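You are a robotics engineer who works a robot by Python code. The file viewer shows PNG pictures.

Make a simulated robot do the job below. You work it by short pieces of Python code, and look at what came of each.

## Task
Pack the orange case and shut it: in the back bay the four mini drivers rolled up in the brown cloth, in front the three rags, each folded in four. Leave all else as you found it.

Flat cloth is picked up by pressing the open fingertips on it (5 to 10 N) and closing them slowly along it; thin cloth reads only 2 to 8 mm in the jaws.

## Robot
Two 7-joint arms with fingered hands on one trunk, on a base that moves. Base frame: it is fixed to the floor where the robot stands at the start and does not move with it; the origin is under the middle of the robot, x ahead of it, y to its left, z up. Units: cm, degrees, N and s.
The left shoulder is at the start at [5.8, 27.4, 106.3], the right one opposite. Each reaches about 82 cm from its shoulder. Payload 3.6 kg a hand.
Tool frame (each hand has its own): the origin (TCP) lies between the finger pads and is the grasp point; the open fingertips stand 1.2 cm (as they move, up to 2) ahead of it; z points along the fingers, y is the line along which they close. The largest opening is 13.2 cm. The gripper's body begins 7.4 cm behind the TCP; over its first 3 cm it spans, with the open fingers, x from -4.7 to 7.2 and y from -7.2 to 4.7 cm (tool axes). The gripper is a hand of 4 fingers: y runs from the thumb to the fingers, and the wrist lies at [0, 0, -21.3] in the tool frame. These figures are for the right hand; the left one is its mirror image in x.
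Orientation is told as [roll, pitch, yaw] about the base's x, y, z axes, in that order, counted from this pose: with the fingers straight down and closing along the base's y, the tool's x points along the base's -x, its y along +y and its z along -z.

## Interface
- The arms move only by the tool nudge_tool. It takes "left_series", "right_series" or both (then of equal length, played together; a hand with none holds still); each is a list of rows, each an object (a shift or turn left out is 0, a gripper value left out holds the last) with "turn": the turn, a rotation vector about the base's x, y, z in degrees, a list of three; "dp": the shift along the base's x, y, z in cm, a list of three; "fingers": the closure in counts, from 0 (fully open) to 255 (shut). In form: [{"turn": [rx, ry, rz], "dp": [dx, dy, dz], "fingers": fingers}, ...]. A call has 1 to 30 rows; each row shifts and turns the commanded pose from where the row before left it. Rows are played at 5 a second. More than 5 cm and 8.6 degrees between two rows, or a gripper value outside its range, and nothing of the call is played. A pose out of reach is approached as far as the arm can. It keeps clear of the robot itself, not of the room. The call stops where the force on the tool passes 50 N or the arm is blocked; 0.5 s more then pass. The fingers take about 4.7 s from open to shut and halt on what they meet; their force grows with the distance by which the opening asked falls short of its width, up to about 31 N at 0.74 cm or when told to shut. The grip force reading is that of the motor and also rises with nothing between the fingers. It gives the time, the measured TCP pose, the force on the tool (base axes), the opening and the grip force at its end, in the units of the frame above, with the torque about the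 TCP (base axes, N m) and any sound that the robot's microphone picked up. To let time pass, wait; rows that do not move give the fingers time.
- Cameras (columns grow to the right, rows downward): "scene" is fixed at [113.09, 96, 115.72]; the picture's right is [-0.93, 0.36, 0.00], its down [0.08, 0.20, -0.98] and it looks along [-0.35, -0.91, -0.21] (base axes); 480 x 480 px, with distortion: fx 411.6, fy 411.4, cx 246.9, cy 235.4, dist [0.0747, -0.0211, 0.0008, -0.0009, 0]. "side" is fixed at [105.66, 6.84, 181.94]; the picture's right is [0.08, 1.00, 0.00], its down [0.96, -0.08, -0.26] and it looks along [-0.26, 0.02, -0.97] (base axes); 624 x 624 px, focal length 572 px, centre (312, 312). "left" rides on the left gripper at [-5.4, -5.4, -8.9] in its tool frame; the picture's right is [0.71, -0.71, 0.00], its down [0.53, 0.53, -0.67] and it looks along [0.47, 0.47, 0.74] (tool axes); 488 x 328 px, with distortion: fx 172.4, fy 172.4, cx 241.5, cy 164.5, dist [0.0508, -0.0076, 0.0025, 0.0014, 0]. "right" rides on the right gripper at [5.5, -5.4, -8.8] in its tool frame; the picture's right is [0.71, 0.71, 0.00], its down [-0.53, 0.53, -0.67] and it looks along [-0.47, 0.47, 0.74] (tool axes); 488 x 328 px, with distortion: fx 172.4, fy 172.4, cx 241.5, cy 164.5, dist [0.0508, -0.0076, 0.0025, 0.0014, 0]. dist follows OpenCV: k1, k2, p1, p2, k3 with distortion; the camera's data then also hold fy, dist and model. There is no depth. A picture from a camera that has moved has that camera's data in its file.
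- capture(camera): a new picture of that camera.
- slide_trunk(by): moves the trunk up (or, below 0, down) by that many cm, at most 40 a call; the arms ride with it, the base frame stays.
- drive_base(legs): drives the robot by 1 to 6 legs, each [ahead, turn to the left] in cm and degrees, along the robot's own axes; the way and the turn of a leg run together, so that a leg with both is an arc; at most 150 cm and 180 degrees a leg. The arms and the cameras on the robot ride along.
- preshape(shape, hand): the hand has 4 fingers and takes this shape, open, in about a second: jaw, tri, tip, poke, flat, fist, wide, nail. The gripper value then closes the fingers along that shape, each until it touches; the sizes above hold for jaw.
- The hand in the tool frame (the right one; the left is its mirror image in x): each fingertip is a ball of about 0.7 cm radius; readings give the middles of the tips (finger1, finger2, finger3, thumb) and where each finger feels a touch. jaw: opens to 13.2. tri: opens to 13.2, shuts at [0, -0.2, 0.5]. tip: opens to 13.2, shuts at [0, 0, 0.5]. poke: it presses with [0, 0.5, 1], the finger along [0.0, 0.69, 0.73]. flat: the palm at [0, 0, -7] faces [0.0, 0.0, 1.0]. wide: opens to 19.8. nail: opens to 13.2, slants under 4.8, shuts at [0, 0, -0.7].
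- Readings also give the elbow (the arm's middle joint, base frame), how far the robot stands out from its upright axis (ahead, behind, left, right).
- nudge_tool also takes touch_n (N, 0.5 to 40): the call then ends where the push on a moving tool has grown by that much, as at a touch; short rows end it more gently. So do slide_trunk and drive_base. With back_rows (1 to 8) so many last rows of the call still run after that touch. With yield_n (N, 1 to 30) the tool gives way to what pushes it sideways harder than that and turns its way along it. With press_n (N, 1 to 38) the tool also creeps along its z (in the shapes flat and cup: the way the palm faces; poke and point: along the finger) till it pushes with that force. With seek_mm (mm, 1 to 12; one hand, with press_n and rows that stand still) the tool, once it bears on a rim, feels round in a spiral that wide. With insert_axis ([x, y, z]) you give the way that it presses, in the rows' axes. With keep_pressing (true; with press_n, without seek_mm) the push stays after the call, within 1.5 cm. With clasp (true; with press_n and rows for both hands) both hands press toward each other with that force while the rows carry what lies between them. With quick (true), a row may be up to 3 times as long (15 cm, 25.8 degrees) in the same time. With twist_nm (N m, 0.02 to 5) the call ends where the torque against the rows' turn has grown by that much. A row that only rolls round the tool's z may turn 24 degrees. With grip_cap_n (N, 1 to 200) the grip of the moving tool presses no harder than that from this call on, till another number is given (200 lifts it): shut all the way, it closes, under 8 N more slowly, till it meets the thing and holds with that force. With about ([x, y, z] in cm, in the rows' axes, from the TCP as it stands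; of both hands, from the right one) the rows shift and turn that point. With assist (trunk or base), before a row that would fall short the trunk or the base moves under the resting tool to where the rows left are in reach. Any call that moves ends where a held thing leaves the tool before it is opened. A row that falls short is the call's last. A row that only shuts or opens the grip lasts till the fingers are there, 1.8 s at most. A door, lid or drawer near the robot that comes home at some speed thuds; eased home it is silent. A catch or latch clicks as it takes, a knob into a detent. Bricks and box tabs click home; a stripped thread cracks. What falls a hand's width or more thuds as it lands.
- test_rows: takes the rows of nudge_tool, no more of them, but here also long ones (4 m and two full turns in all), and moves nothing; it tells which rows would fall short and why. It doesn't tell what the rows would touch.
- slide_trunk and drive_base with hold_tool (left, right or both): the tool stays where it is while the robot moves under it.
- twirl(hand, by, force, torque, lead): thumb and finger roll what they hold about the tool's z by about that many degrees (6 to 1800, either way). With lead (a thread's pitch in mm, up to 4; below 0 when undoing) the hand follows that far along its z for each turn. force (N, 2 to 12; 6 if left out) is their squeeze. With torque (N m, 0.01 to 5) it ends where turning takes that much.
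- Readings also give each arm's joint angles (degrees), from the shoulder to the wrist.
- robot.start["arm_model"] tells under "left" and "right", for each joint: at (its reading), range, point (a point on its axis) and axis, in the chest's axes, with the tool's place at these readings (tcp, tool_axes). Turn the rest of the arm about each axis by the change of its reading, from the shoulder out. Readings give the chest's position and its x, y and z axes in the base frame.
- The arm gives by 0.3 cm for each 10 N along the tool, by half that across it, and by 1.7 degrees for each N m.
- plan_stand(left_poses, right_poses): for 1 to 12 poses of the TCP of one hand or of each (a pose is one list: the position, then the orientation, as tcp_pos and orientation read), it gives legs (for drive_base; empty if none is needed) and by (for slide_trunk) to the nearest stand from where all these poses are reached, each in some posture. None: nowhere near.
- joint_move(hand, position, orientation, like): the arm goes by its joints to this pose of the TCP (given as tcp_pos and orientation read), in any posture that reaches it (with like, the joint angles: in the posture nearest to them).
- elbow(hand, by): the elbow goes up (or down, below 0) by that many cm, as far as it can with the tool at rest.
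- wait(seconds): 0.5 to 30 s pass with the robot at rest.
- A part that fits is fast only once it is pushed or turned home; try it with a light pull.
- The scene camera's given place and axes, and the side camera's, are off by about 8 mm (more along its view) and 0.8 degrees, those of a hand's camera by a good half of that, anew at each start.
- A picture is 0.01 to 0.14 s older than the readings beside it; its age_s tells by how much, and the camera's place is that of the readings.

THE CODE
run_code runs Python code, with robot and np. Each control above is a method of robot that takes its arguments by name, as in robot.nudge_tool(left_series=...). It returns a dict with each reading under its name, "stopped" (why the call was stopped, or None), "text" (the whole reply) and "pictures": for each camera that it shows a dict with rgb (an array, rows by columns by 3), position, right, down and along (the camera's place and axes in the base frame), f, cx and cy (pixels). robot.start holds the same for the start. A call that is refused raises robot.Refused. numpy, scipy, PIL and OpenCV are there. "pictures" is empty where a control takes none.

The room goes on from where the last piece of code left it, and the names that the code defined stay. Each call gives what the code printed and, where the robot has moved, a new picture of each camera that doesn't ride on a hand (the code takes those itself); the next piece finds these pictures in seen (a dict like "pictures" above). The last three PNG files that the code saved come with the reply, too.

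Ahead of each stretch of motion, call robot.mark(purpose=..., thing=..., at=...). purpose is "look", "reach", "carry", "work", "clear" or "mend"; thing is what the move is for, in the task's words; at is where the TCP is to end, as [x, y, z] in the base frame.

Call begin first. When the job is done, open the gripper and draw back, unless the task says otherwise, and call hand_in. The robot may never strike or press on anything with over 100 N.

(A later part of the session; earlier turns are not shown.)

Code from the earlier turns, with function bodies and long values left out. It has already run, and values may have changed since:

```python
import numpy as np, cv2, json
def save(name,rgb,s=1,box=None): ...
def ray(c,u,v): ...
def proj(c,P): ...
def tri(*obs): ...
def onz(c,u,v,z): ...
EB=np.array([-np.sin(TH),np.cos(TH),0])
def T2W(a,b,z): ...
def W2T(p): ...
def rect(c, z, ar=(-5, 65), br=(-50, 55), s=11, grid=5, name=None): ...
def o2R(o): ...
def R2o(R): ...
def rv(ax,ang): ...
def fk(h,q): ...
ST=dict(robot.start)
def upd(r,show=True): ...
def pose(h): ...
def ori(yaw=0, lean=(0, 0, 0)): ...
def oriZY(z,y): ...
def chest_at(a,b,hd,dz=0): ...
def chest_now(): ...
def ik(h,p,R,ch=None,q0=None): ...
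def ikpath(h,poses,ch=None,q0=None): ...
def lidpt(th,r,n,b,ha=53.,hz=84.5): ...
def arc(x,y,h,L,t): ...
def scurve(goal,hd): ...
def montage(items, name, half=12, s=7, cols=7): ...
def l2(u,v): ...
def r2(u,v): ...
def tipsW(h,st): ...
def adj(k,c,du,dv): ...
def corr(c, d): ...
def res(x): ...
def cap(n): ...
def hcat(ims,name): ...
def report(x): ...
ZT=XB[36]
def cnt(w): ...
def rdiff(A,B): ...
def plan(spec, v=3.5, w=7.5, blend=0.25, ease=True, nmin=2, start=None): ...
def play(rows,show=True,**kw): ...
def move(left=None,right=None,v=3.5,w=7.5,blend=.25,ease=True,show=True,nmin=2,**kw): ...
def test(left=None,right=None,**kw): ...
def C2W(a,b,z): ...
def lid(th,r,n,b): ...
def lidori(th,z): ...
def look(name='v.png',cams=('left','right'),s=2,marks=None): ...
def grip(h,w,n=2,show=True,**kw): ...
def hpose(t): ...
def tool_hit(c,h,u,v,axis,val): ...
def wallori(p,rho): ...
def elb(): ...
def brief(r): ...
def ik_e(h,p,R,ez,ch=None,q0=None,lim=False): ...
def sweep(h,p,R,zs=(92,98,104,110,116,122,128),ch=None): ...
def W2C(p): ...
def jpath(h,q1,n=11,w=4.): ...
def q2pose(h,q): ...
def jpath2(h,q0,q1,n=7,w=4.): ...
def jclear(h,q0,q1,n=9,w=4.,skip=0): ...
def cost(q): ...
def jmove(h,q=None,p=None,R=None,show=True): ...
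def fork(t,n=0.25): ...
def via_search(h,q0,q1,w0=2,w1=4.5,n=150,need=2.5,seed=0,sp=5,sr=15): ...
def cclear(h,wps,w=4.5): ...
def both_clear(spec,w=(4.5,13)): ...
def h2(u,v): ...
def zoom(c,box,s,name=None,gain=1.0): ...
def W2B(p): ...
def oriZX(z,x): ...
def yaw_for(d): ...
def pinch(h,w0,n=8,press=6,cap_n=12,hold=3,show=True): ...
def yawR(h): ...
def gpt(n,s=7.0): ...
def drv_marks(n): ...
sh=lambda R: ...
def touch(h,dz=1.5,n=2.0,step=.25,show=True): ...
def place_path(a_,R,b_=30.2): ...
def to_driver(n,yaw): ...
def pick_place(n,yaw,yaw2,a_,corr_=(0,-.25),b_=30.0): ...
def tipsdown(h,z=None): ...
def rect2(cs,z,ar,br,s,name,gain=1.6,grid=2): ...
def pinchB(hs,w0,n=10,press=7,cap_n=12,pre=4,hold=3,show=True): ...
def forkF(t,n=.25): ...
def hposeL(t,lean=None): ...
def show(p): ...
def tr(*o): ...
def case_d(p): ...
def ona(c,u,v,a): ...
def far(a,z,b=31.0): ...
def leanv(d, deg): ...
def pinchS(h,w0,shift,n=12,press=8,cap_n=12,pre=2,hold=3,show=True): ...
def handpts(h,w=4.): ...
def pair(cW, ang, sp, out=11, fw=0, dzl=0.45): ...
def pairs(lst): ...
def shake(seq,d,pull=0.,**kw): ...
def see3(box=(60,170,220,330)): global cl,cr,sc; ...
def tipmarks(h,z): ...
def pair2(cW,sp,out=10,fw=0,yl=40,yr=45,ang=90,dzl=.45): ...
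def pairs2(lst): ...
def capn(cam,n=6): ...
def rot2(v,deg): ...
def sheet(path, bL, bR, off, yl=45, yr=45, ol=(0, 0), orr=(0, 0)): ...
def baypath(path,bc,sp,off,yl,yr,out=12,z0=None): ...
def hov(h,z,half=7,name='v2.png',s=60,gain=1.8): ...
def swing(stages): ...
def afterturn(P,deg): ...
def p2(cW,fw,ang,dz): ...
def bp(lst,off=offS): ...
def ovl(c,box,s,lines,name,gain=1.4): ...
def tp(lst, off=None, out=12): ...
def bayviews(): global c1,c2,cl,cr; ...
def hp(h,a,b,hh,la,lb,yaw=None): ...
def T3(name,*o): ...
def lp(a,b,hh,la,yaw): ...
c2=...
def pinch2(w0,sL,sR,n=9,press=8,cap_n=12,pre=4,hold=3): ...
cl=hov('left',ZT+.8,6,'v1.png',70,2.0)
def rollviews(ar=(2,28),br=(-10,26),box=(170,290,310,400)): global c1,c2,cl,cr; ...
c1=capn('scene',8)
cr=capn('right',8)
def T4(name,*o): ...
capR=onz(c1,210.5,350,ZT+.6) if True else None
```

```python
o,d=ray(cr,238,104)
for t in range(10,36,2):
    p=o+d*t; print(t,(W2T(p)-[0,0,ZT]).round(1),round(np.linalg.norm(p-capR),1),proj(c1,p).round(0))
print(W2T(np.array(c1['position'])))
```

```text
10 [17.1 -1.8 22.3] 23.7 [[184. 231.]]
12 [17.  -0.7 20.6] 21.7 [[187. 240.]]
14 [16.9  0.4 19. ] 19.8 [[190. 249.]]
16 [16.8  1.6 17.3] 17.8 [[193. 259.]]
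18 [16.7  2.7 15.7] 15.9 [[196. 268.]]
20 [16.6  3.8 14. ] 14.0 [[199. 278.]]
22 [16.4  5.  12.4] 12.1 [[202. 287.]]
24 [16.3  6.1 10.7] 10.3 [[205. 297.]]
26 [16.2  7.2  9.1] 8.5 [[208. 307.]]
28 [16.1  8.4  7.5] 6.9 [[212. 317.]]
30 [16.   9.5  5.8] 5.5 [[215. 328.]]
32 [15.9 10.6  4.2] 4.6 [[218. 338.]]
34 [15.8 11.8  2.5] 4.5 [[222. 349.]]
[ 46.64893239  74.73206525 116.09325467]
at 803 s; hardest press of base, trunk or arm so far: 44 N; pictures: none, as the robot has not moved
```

```python
L=[(T2W(14,23.5,91.5),ori(125,leanv((0,1),8))),(T2W(16,30,92.5),ori(115,leanv((0,1),8)))]
R=[(T2W(18,9,102),ori(56,leanv((-.2,-1),26))),(T2W(20,15,102.5),ori(56,leanv((-.3,-1),38)))]
test(L,R,v=1.0,w=3); both_clear({'left':L,'right':R},(1.2,1.5))
```

```text
18 rows: every row is in reach
left fingertips at the last pose, as now bent (base frame): [[89.8, 47.1, 92.1], [89.7, 46.3, 92.2], [90.5, 46.0, 92.2], [90.8, 47.0, 92.1]]
right fingertips at the last pose, as now bent (base frame): [[96.0, 32.0, 101.9], [95.6, 32.9, 102.5], [96.6, 33.1, 102.8], [97.2, 32.3, 102.1]]
min hands, caseL, caseR, tableL, tableR [ 9.6 13.2 15.8 11.  21.8]
at 803 s; hardest press of base, trunk or arm so far: 44 N; pictures: scene, side
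```

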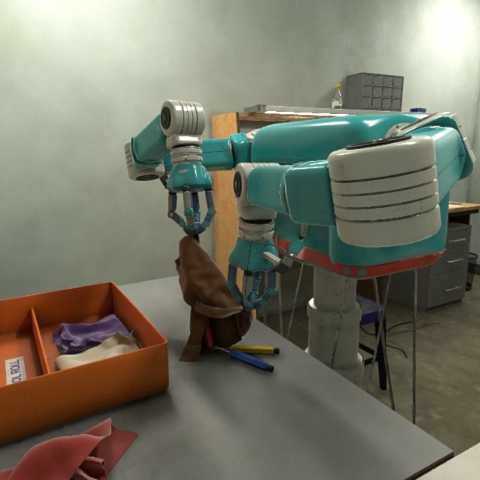

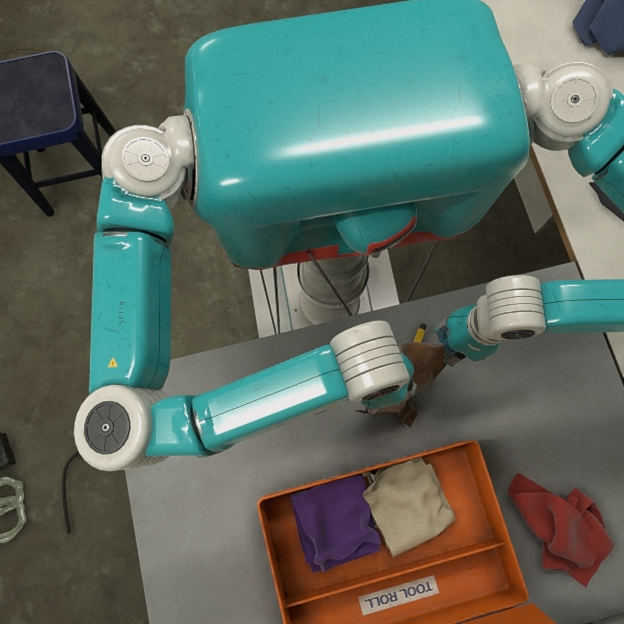

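```python
robot.mark(purpose='mend',thing='brown cloth: draw it off the mini drivers',at=R[0][0].round(1).tolist())
move(L[:1],R[:1],v=0.8,w=3)
rollviews((2,28),(-6,30),(160,230,320,400))
```

```text
t=806.1 stopped=None
 l: T[13.93, 23.5, 91.47] o[4.8, 6.5, 134.4] F[0.2, 0.8, 1.0] open 1.1 g 11.7 q[70, 71, -71, 140, -95, 75, 122]
 r: T[17.96, 8.98, 102.06] o[10.8, -23.7, 62.9] F[-0.1, 0.2, -0.2] open 1.5 g 11.9 q[81, 23, -54, 110, 80, -84, -51]
elbows [  9.8  54.8 116.3] [ 15.9 -27.6 112.1]
at 806 s; hardest press of base, trunk or arm so far: 44 N; pictures: scene, side, v1.png, v2.png, v3.png
```

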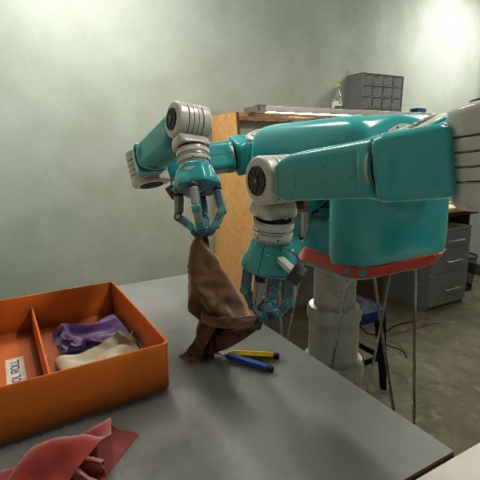

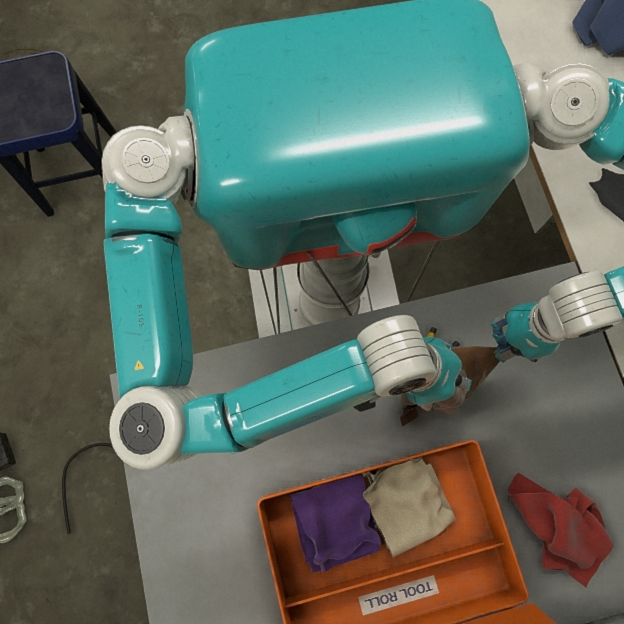

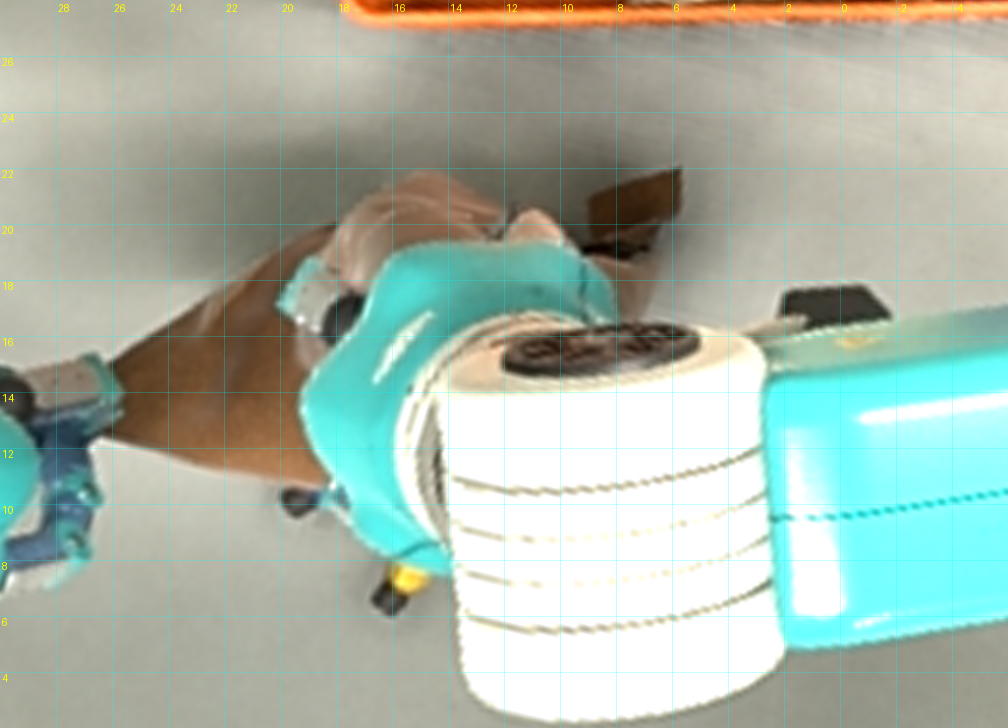

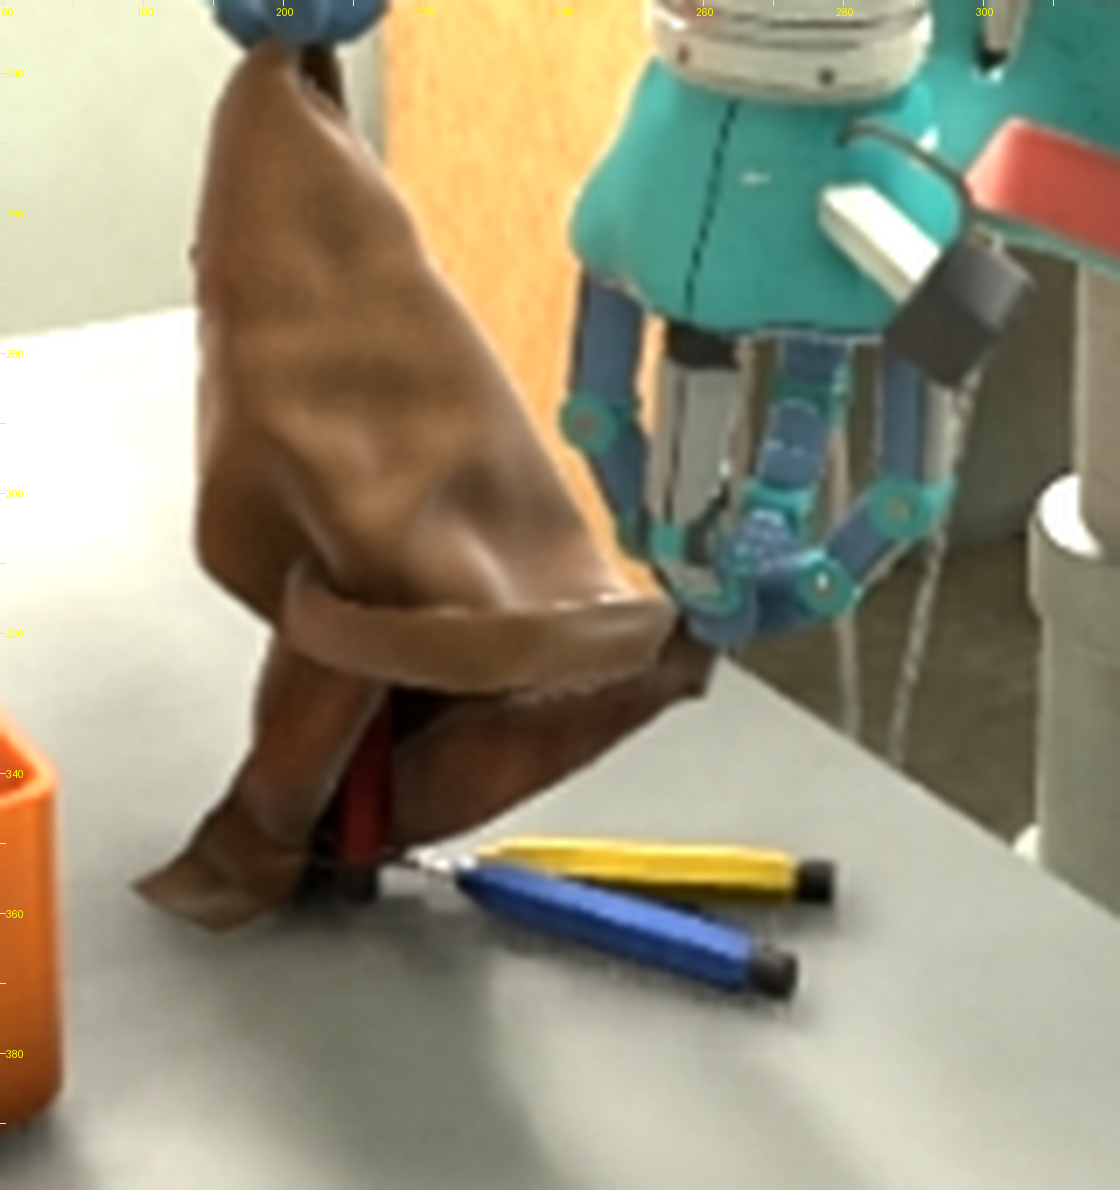

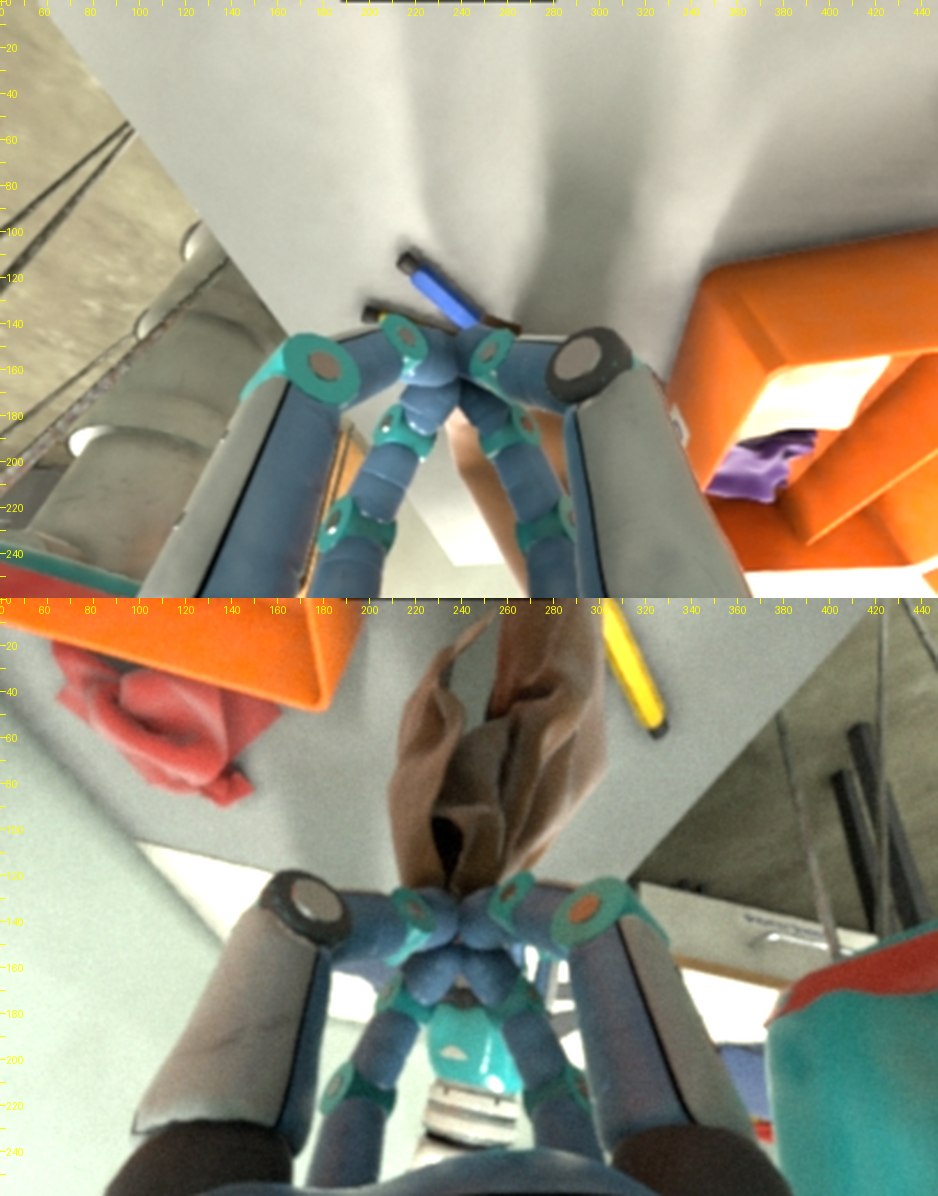

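```python
L=[(T2W(18,30,93),ori(115,leanv((0.3,1),10)))]
R=[(T2W(20,16,103.5),ori(56,leanv((-.3,-1),40)))]
r=test(L,R,v=0.8,w=3)
if 'every row' in r['text']:
    move(L,R,v=0.8,w=3)
    rollviews((2,28),(0,36),(160,230,320,400))
```

```text
12 rows: every row is in reach
left fingertips at the last pose, as now bent (base frame): [[91.7, 47.4, 92.6], [91.7, 46.6, 92.8], [92.5, 46.3, 92.7], [92.7, 47.3, 92.5]]
right fingertips at the last pose, as now bent (base frame): [[95.9, 33.1, 102.8], [95.5, 33.9, 103.4], [96.5, 34.1, 103.7], [97.1, 33.4, 103.0]]
t=809.2 stopped=None
 l: T[18.05, 29.94, 92.96] o[6.4, 7.3, 124.7] F[0.7, 0.5, 1.3] open 1.1 g 12.4 q[67, 83, -68, 130, -83, 74, 90]
 r: T[20.09, 16.03, 103.48] o[13.8, -37.8, 60.5] F[-0.2, 0.1, -0.3] open 1.5 g 11.8 q[80, 17, -55, 106, 68, -73, -51]
elbows [  5.   58.3 118.6] [ 15.9 -24.3 110.6]
at 810 s; hardest press of base, trunk or arm so far: 44 N; pictures: scene, side, v1.png, v2.png, v3.png
```

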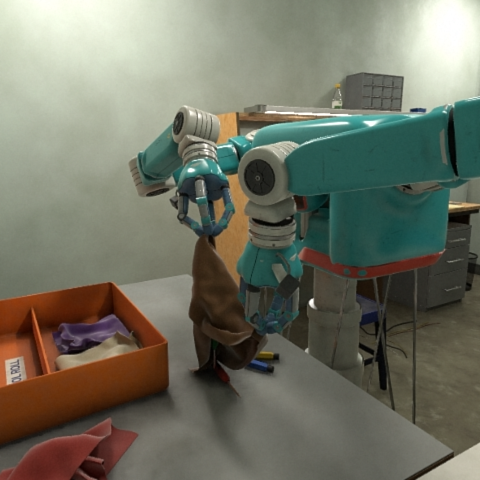

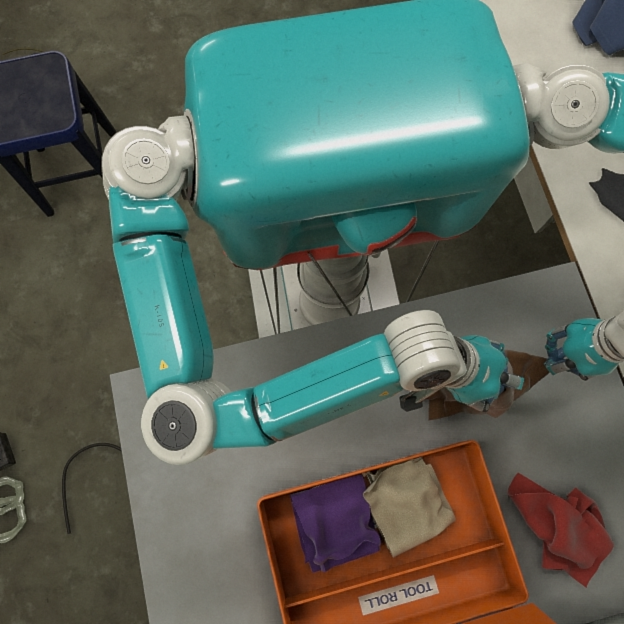

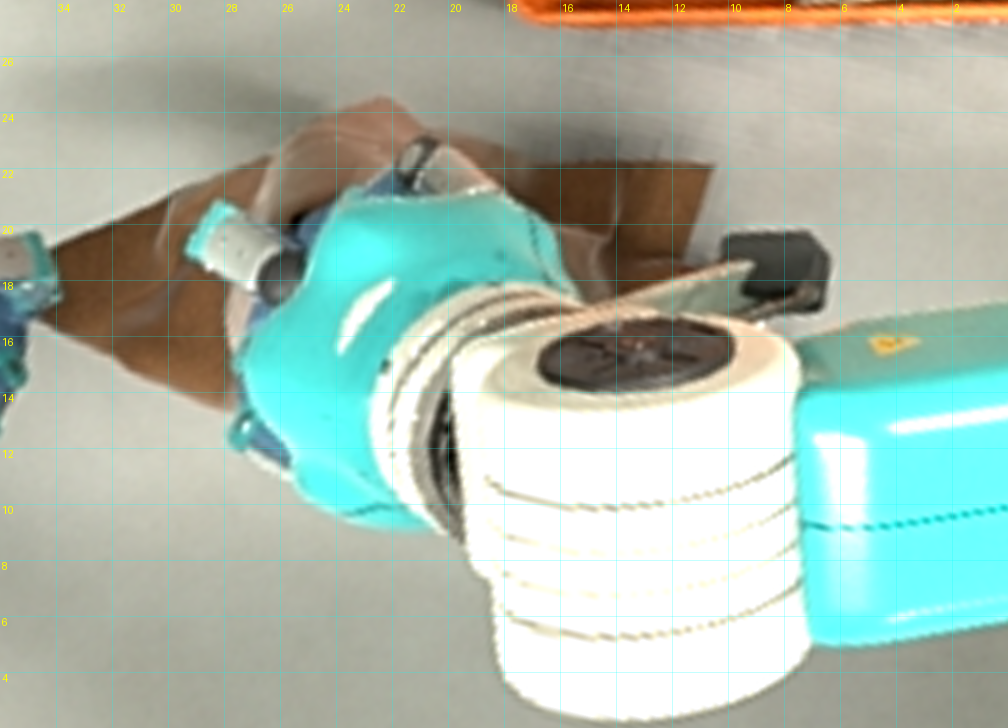

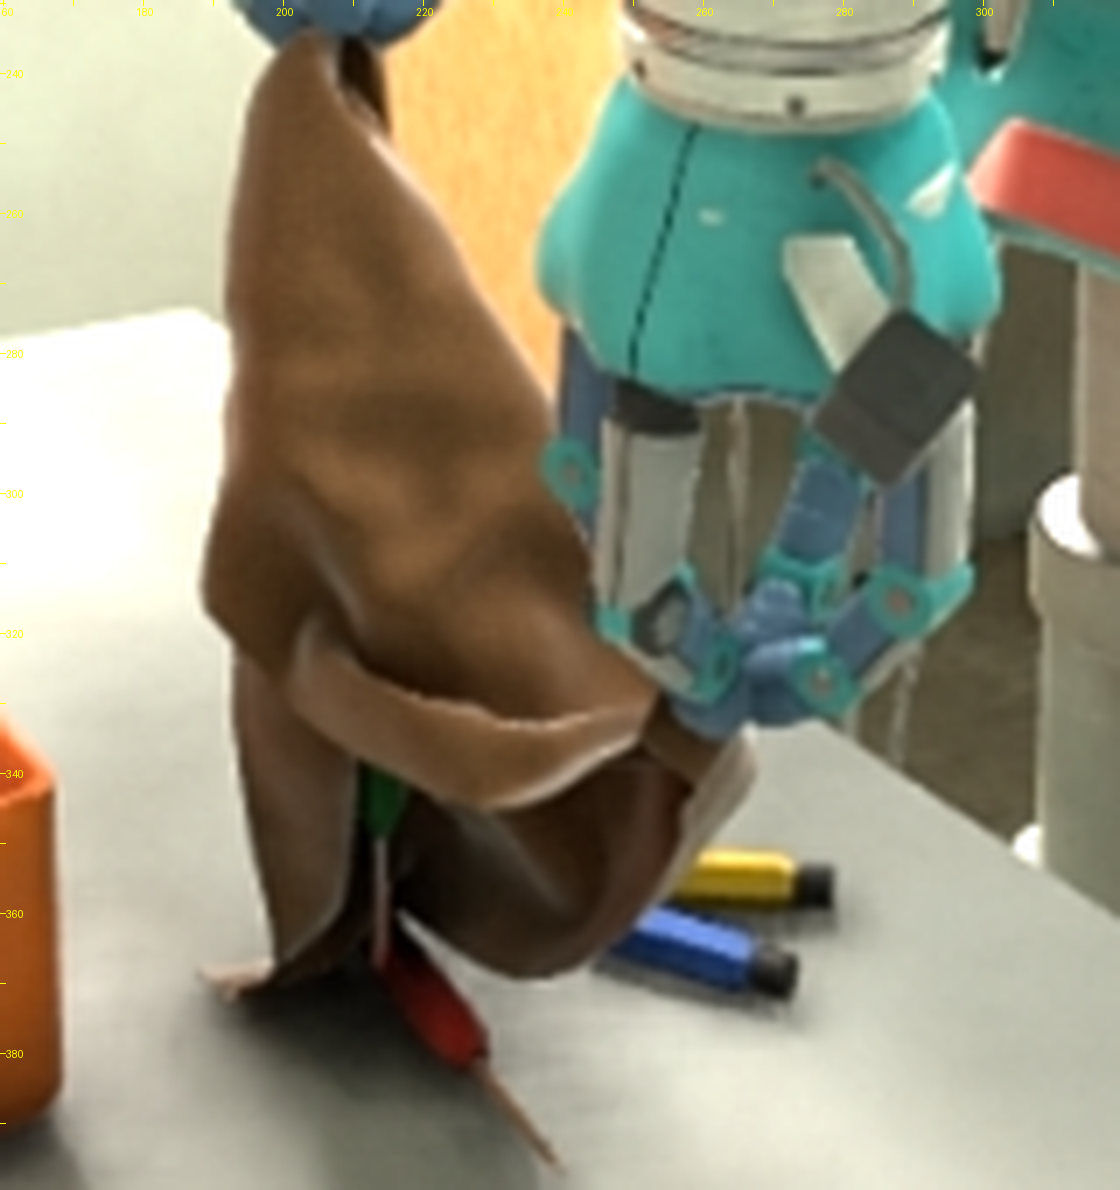

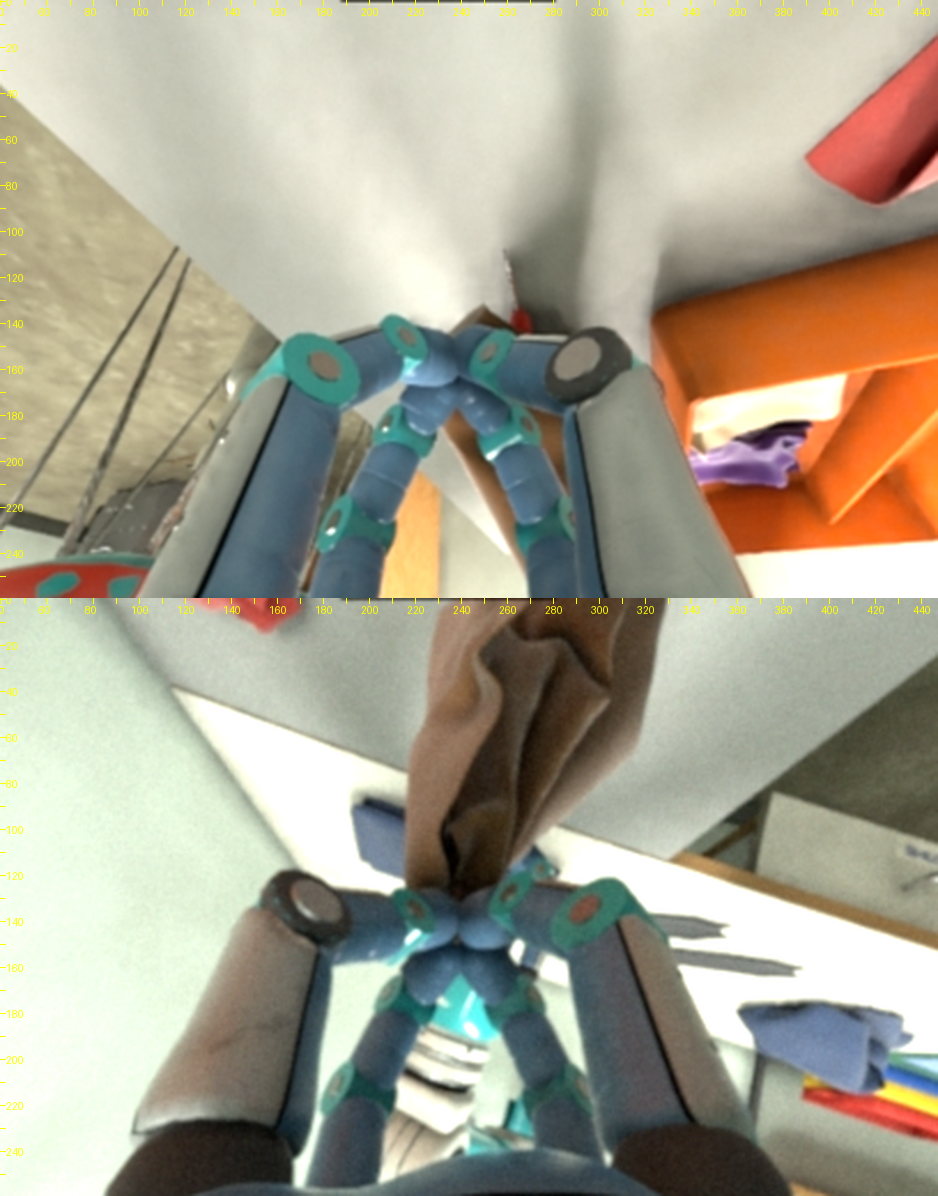

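```python
print(W2T(onz(c1,214,367,ZT+.2)),W2T(onz(c1,239.5,396,ZT+.3)))
L=[(T2W(23,34,94),ori(115,leanv((0.3,1),10))),(T2W(23.5,35,99),ori(115,leanv((0.3,1),10)))]
R=[(T2W(24,19.5,104.5),ori(56,leanv((-.45,-1),47))),(T2W(24.5,20,107.5),ori(56,leanv((-.45,-1),49)))]
r=test(L,R,v=0.8,w=3);both_clear({'left':L,'right':R},(1.2,1.5))
if 'every row' in r['text']:
    move(L,R,v=0.8,w=3)
    rollviews((2,32),(0,40),(150,210,320,420))
```

```text
[18.00127635 13.11253227 78.06186156] [18.38081162 23.19855454 78.16186156]
17 rows: every row is in reach
left fingertips at the last pose, as now bent (base frame): [[96.3, 53.2, 98.7], [96.2, 52.4, 98.8], [97.1, 52.1, 98.7], [97.3, 53.1, 98.5]]
right fingertips at the last pose, as now bent (base frame): [[99.8, 37.8, 106.7], [99.3, 38.6, 107.4], [100.3, 38.7, 107.8], [100.9, 38.0, 107.1]]
min hands, caseL, caseR, tableL, tableR [ 9.2 16.3 16.6 13.9 23.7]
t=813.6 stopped=None
 l: T[23.54, 34.98, 99.01] o[6.9, 7.7, 124.3] F[0.3, 0.7, 1.0] open 1.1 g 11.5 q[73, 86, -65, 116, -72, 82, 74]
 r: T[24.47, 20.02, 107.47] o[11.5, -48.3, 59.6] F[0.0, 0.1, -0.6] open 1.47 g 12.2 q[83, 13, -54, 98, 60, -66, -52]
elbows [  3.7  58.8 121.1] [ 16.1 -21.9 111.8]
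at 815 s; hardest press of base, trunk or arm so far: 44 N; pictures: scene, side, v1.png, v2.png, v3.png
```

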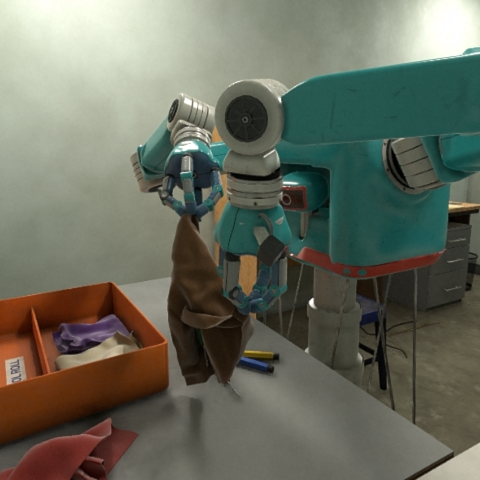

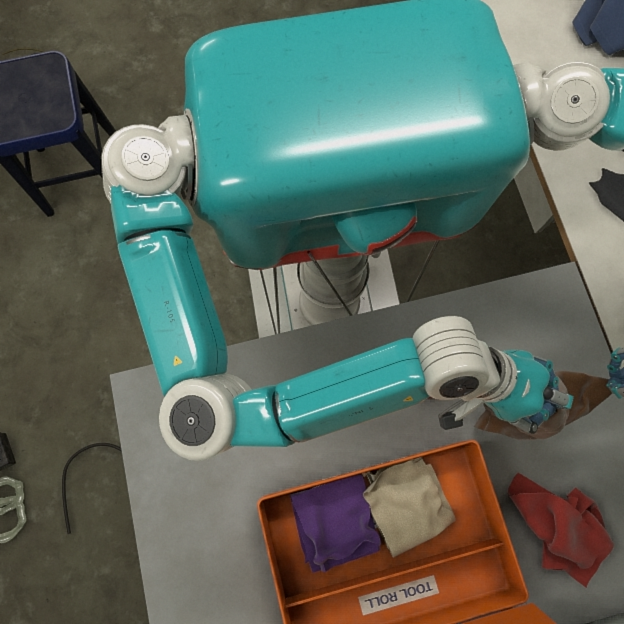

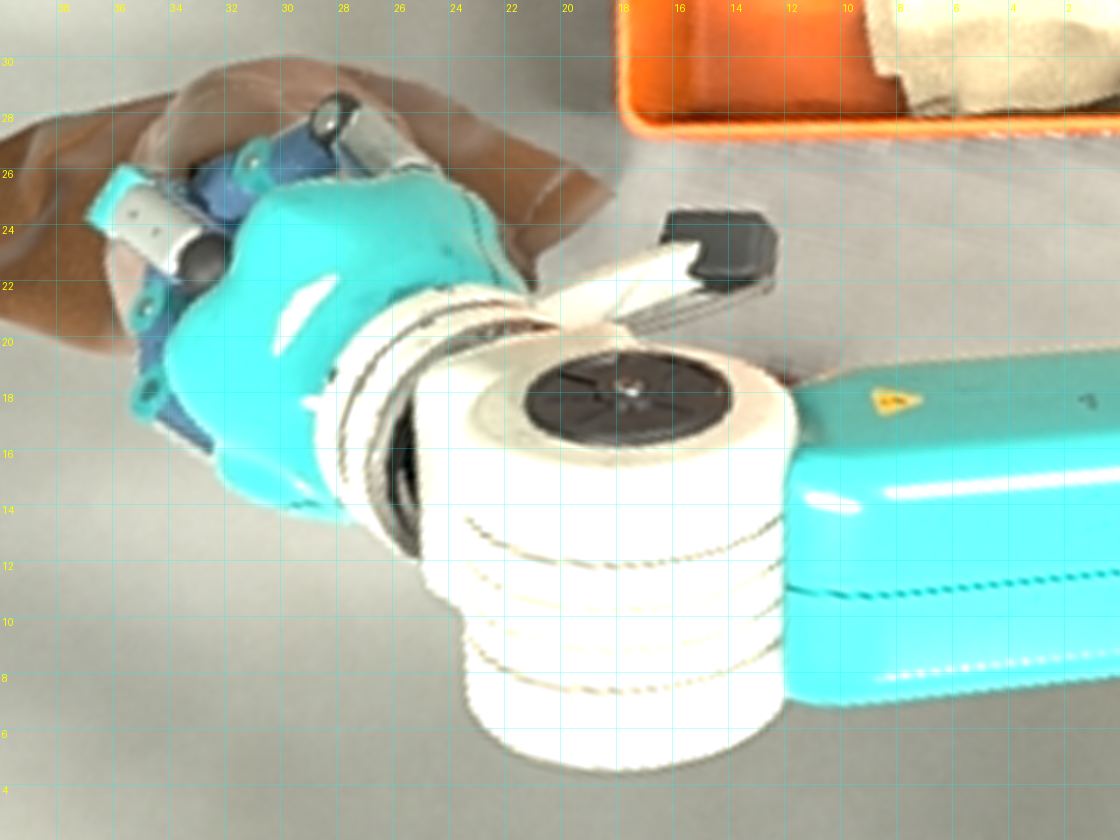

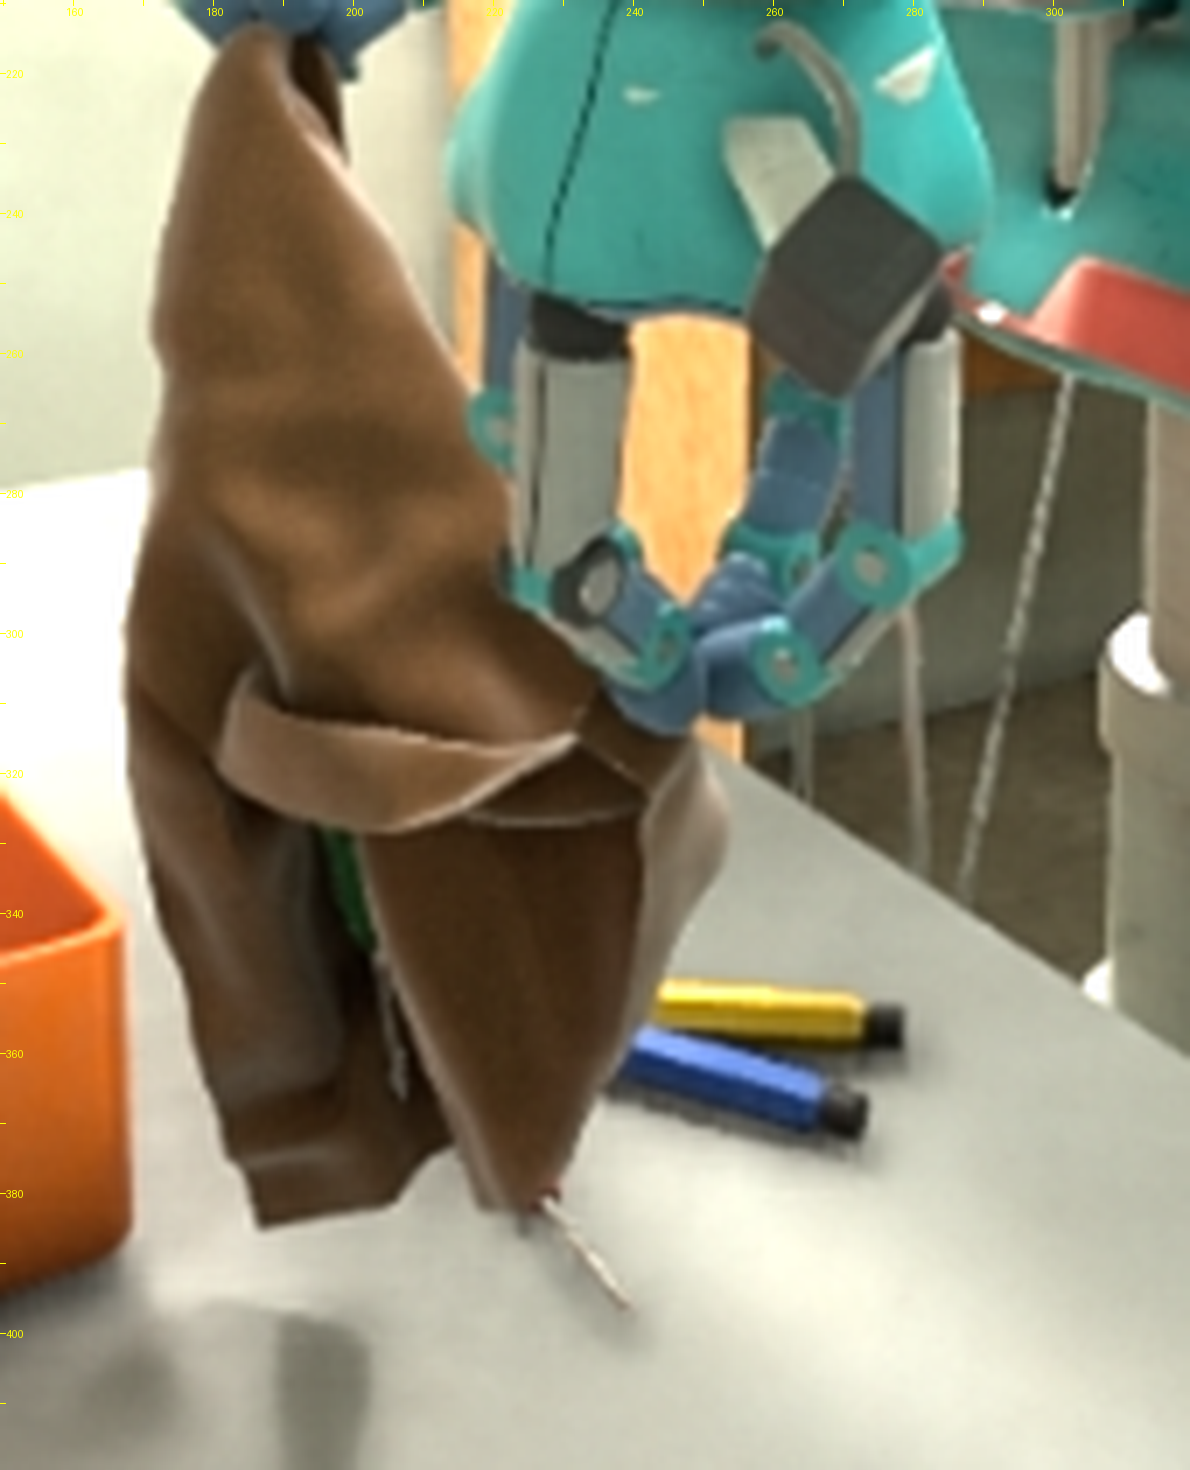

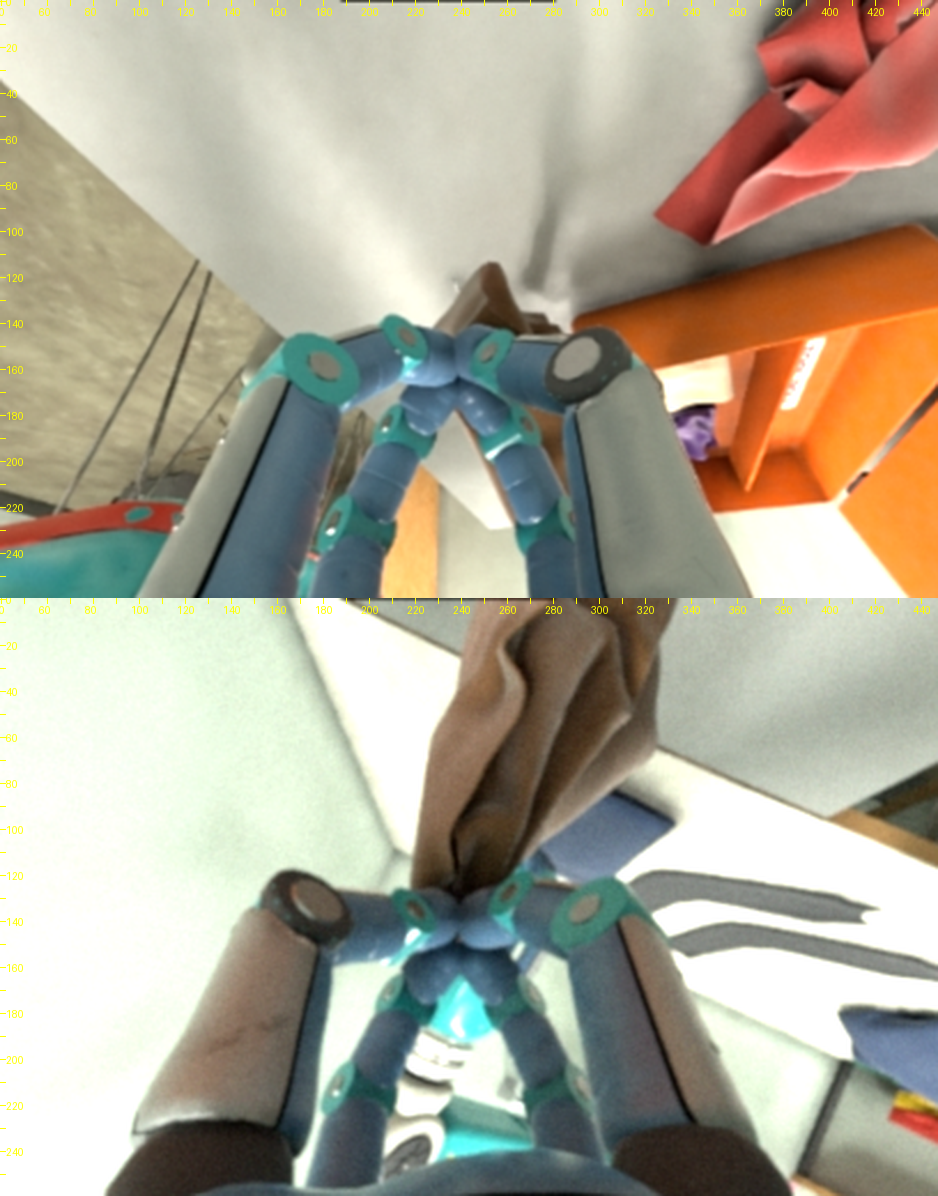

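```python
zoom(cr,(190,0,350,150),6,'v1.png',2.6)
zoom(cl,(180,90,320,328),5,'v2.png',2.2)
zoom(c2,(460,330,624,460),6,'v3.png',2.2)
def onb(c,u,v,b):
    o,d=ray(c,u,v);n=EB;t=((T2W(0,b,0)-o)@n)/(d@n);return o+t*d
for b in(19,22,25,28): print(b,(W2T(onb(c1,207,366,b))-[0,0,ZT]).round(1),(W2T(onb(c1,203,346,b))-[0,0,ZT]).round(1))
```

```text
19 [22.  19.   4.4] [22.6 19.   7.9]
22 [23.3 22.   6.2] [23.9 22.   9.6]
25 [24.6 25.   8. ] [25.2 25.  11.2]
28 [25.9 28.   9.8] [26.5 28.  12.8]
at 815 s; hardest press of base, trunk or arm so far: 44 N; pictures: v1.png, v2.png, v3.png
```

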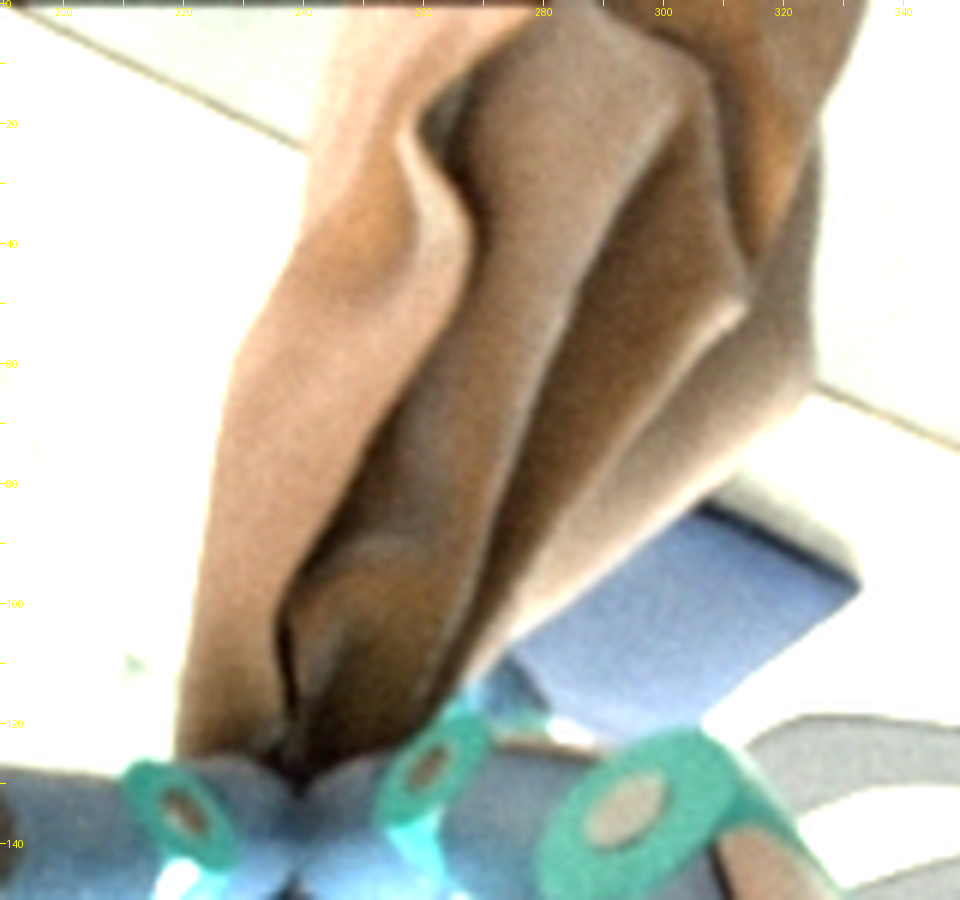

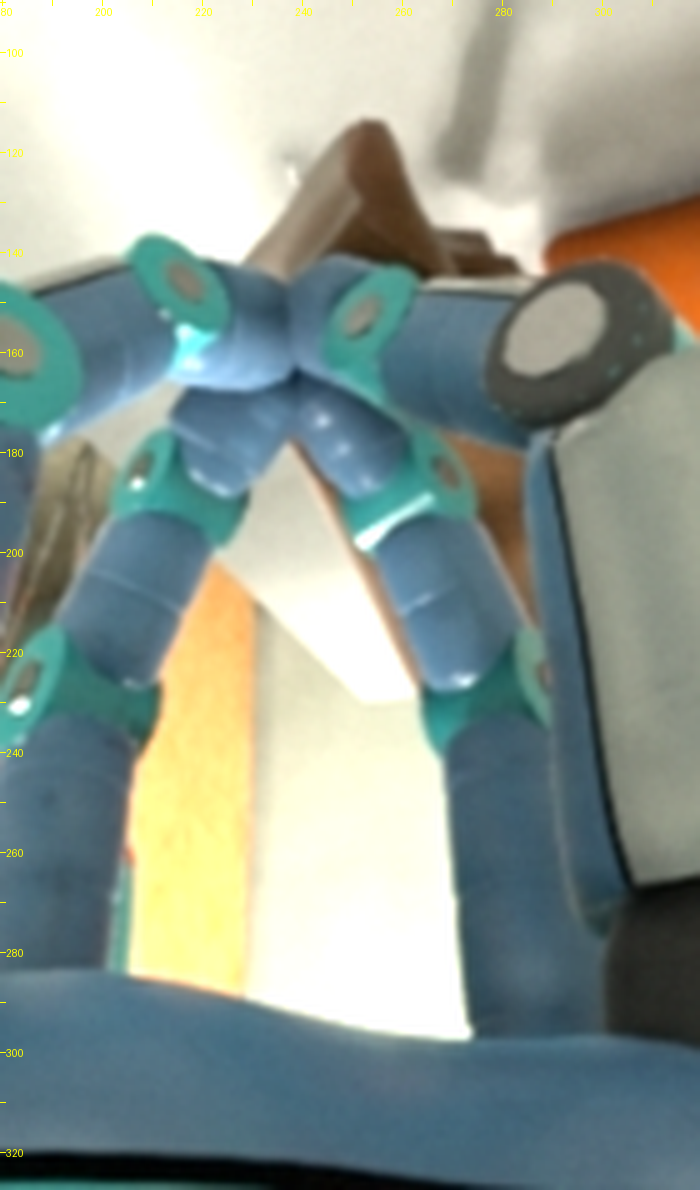

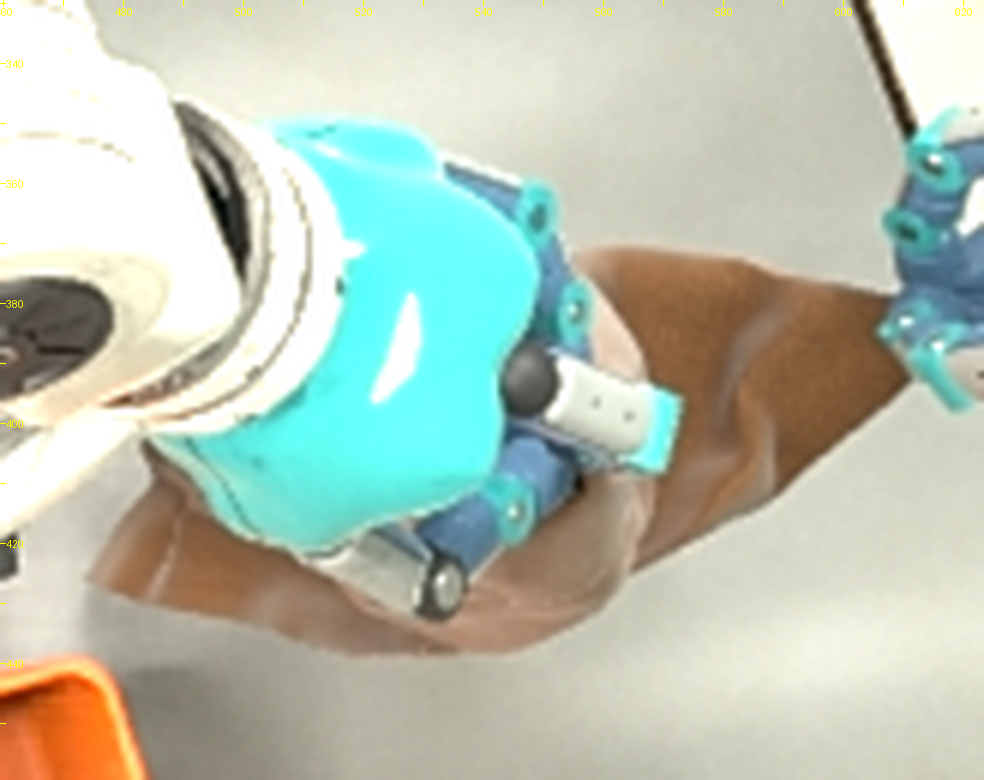

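```python
L=[(T2W(23,35.5,97),ori(115,leanv((0.3,1),10))),(T2W(22.5,37,102.4),ori(110,leanv((0.3,1),10)))]
R=[(T2W(24,19,103),ori(56,leanv((-.45,-1),46))),(T2W(23,17.5,102),ori(56,leanv((-.45,-1),43)))]
r=test(L,R,v=1.0,w=3);both_clear({'left':L,'right':R},(1.2,1.5))
if 'every row' in r['text']:
    move(L,R,v=1.0,w=3)
    rollviews((2,32),(0,40),(150,210,320,420))
```

```text
13 rows: every row is in reach
left fingertips at the last pose, as now bent (base frame): [[95.0, 55.1, 102.0], [94.9, 54.3, 102.2], [95.7, 53.9, 102.1], [96.0, 54.9, 102.0]]
right fingertips at the last pose, as now bent (base frame): [[98.7, 35.0, 101.3], [98.2, 35.9, 101.9], [99.2, 36.0, 102.3], [99.8, 35.3, 101.6]]
min hands, caseL, caseR, tableL, tableR [10.4 21.2 14.4 18.5 22.1]
t=817.7 stopped=None
 l: T[22.45, 37.01, 102.37] o[6.0, 7.9, 119.6] F[0.5, 0.7, 1.2] open 1.06 g 11.7 q[74, 91, -62, 116, -68, 86, 66]
 r: T[22.94, 17.57, 102.0] o[9.1, -42.5, 61.8] F[0.0, 0.3, -0.4] open 1.47 g 11.7 q[79, 15, -58, 102, 60, -68, -52]
elbows [  1.6  59.5 122.6] [ 15.8 -23.6 109.8]
at 819 s; hardest press of base, trunk or arm so far: 44 N; pictures: scene, side, v1.png, v2.png, v3.png
```

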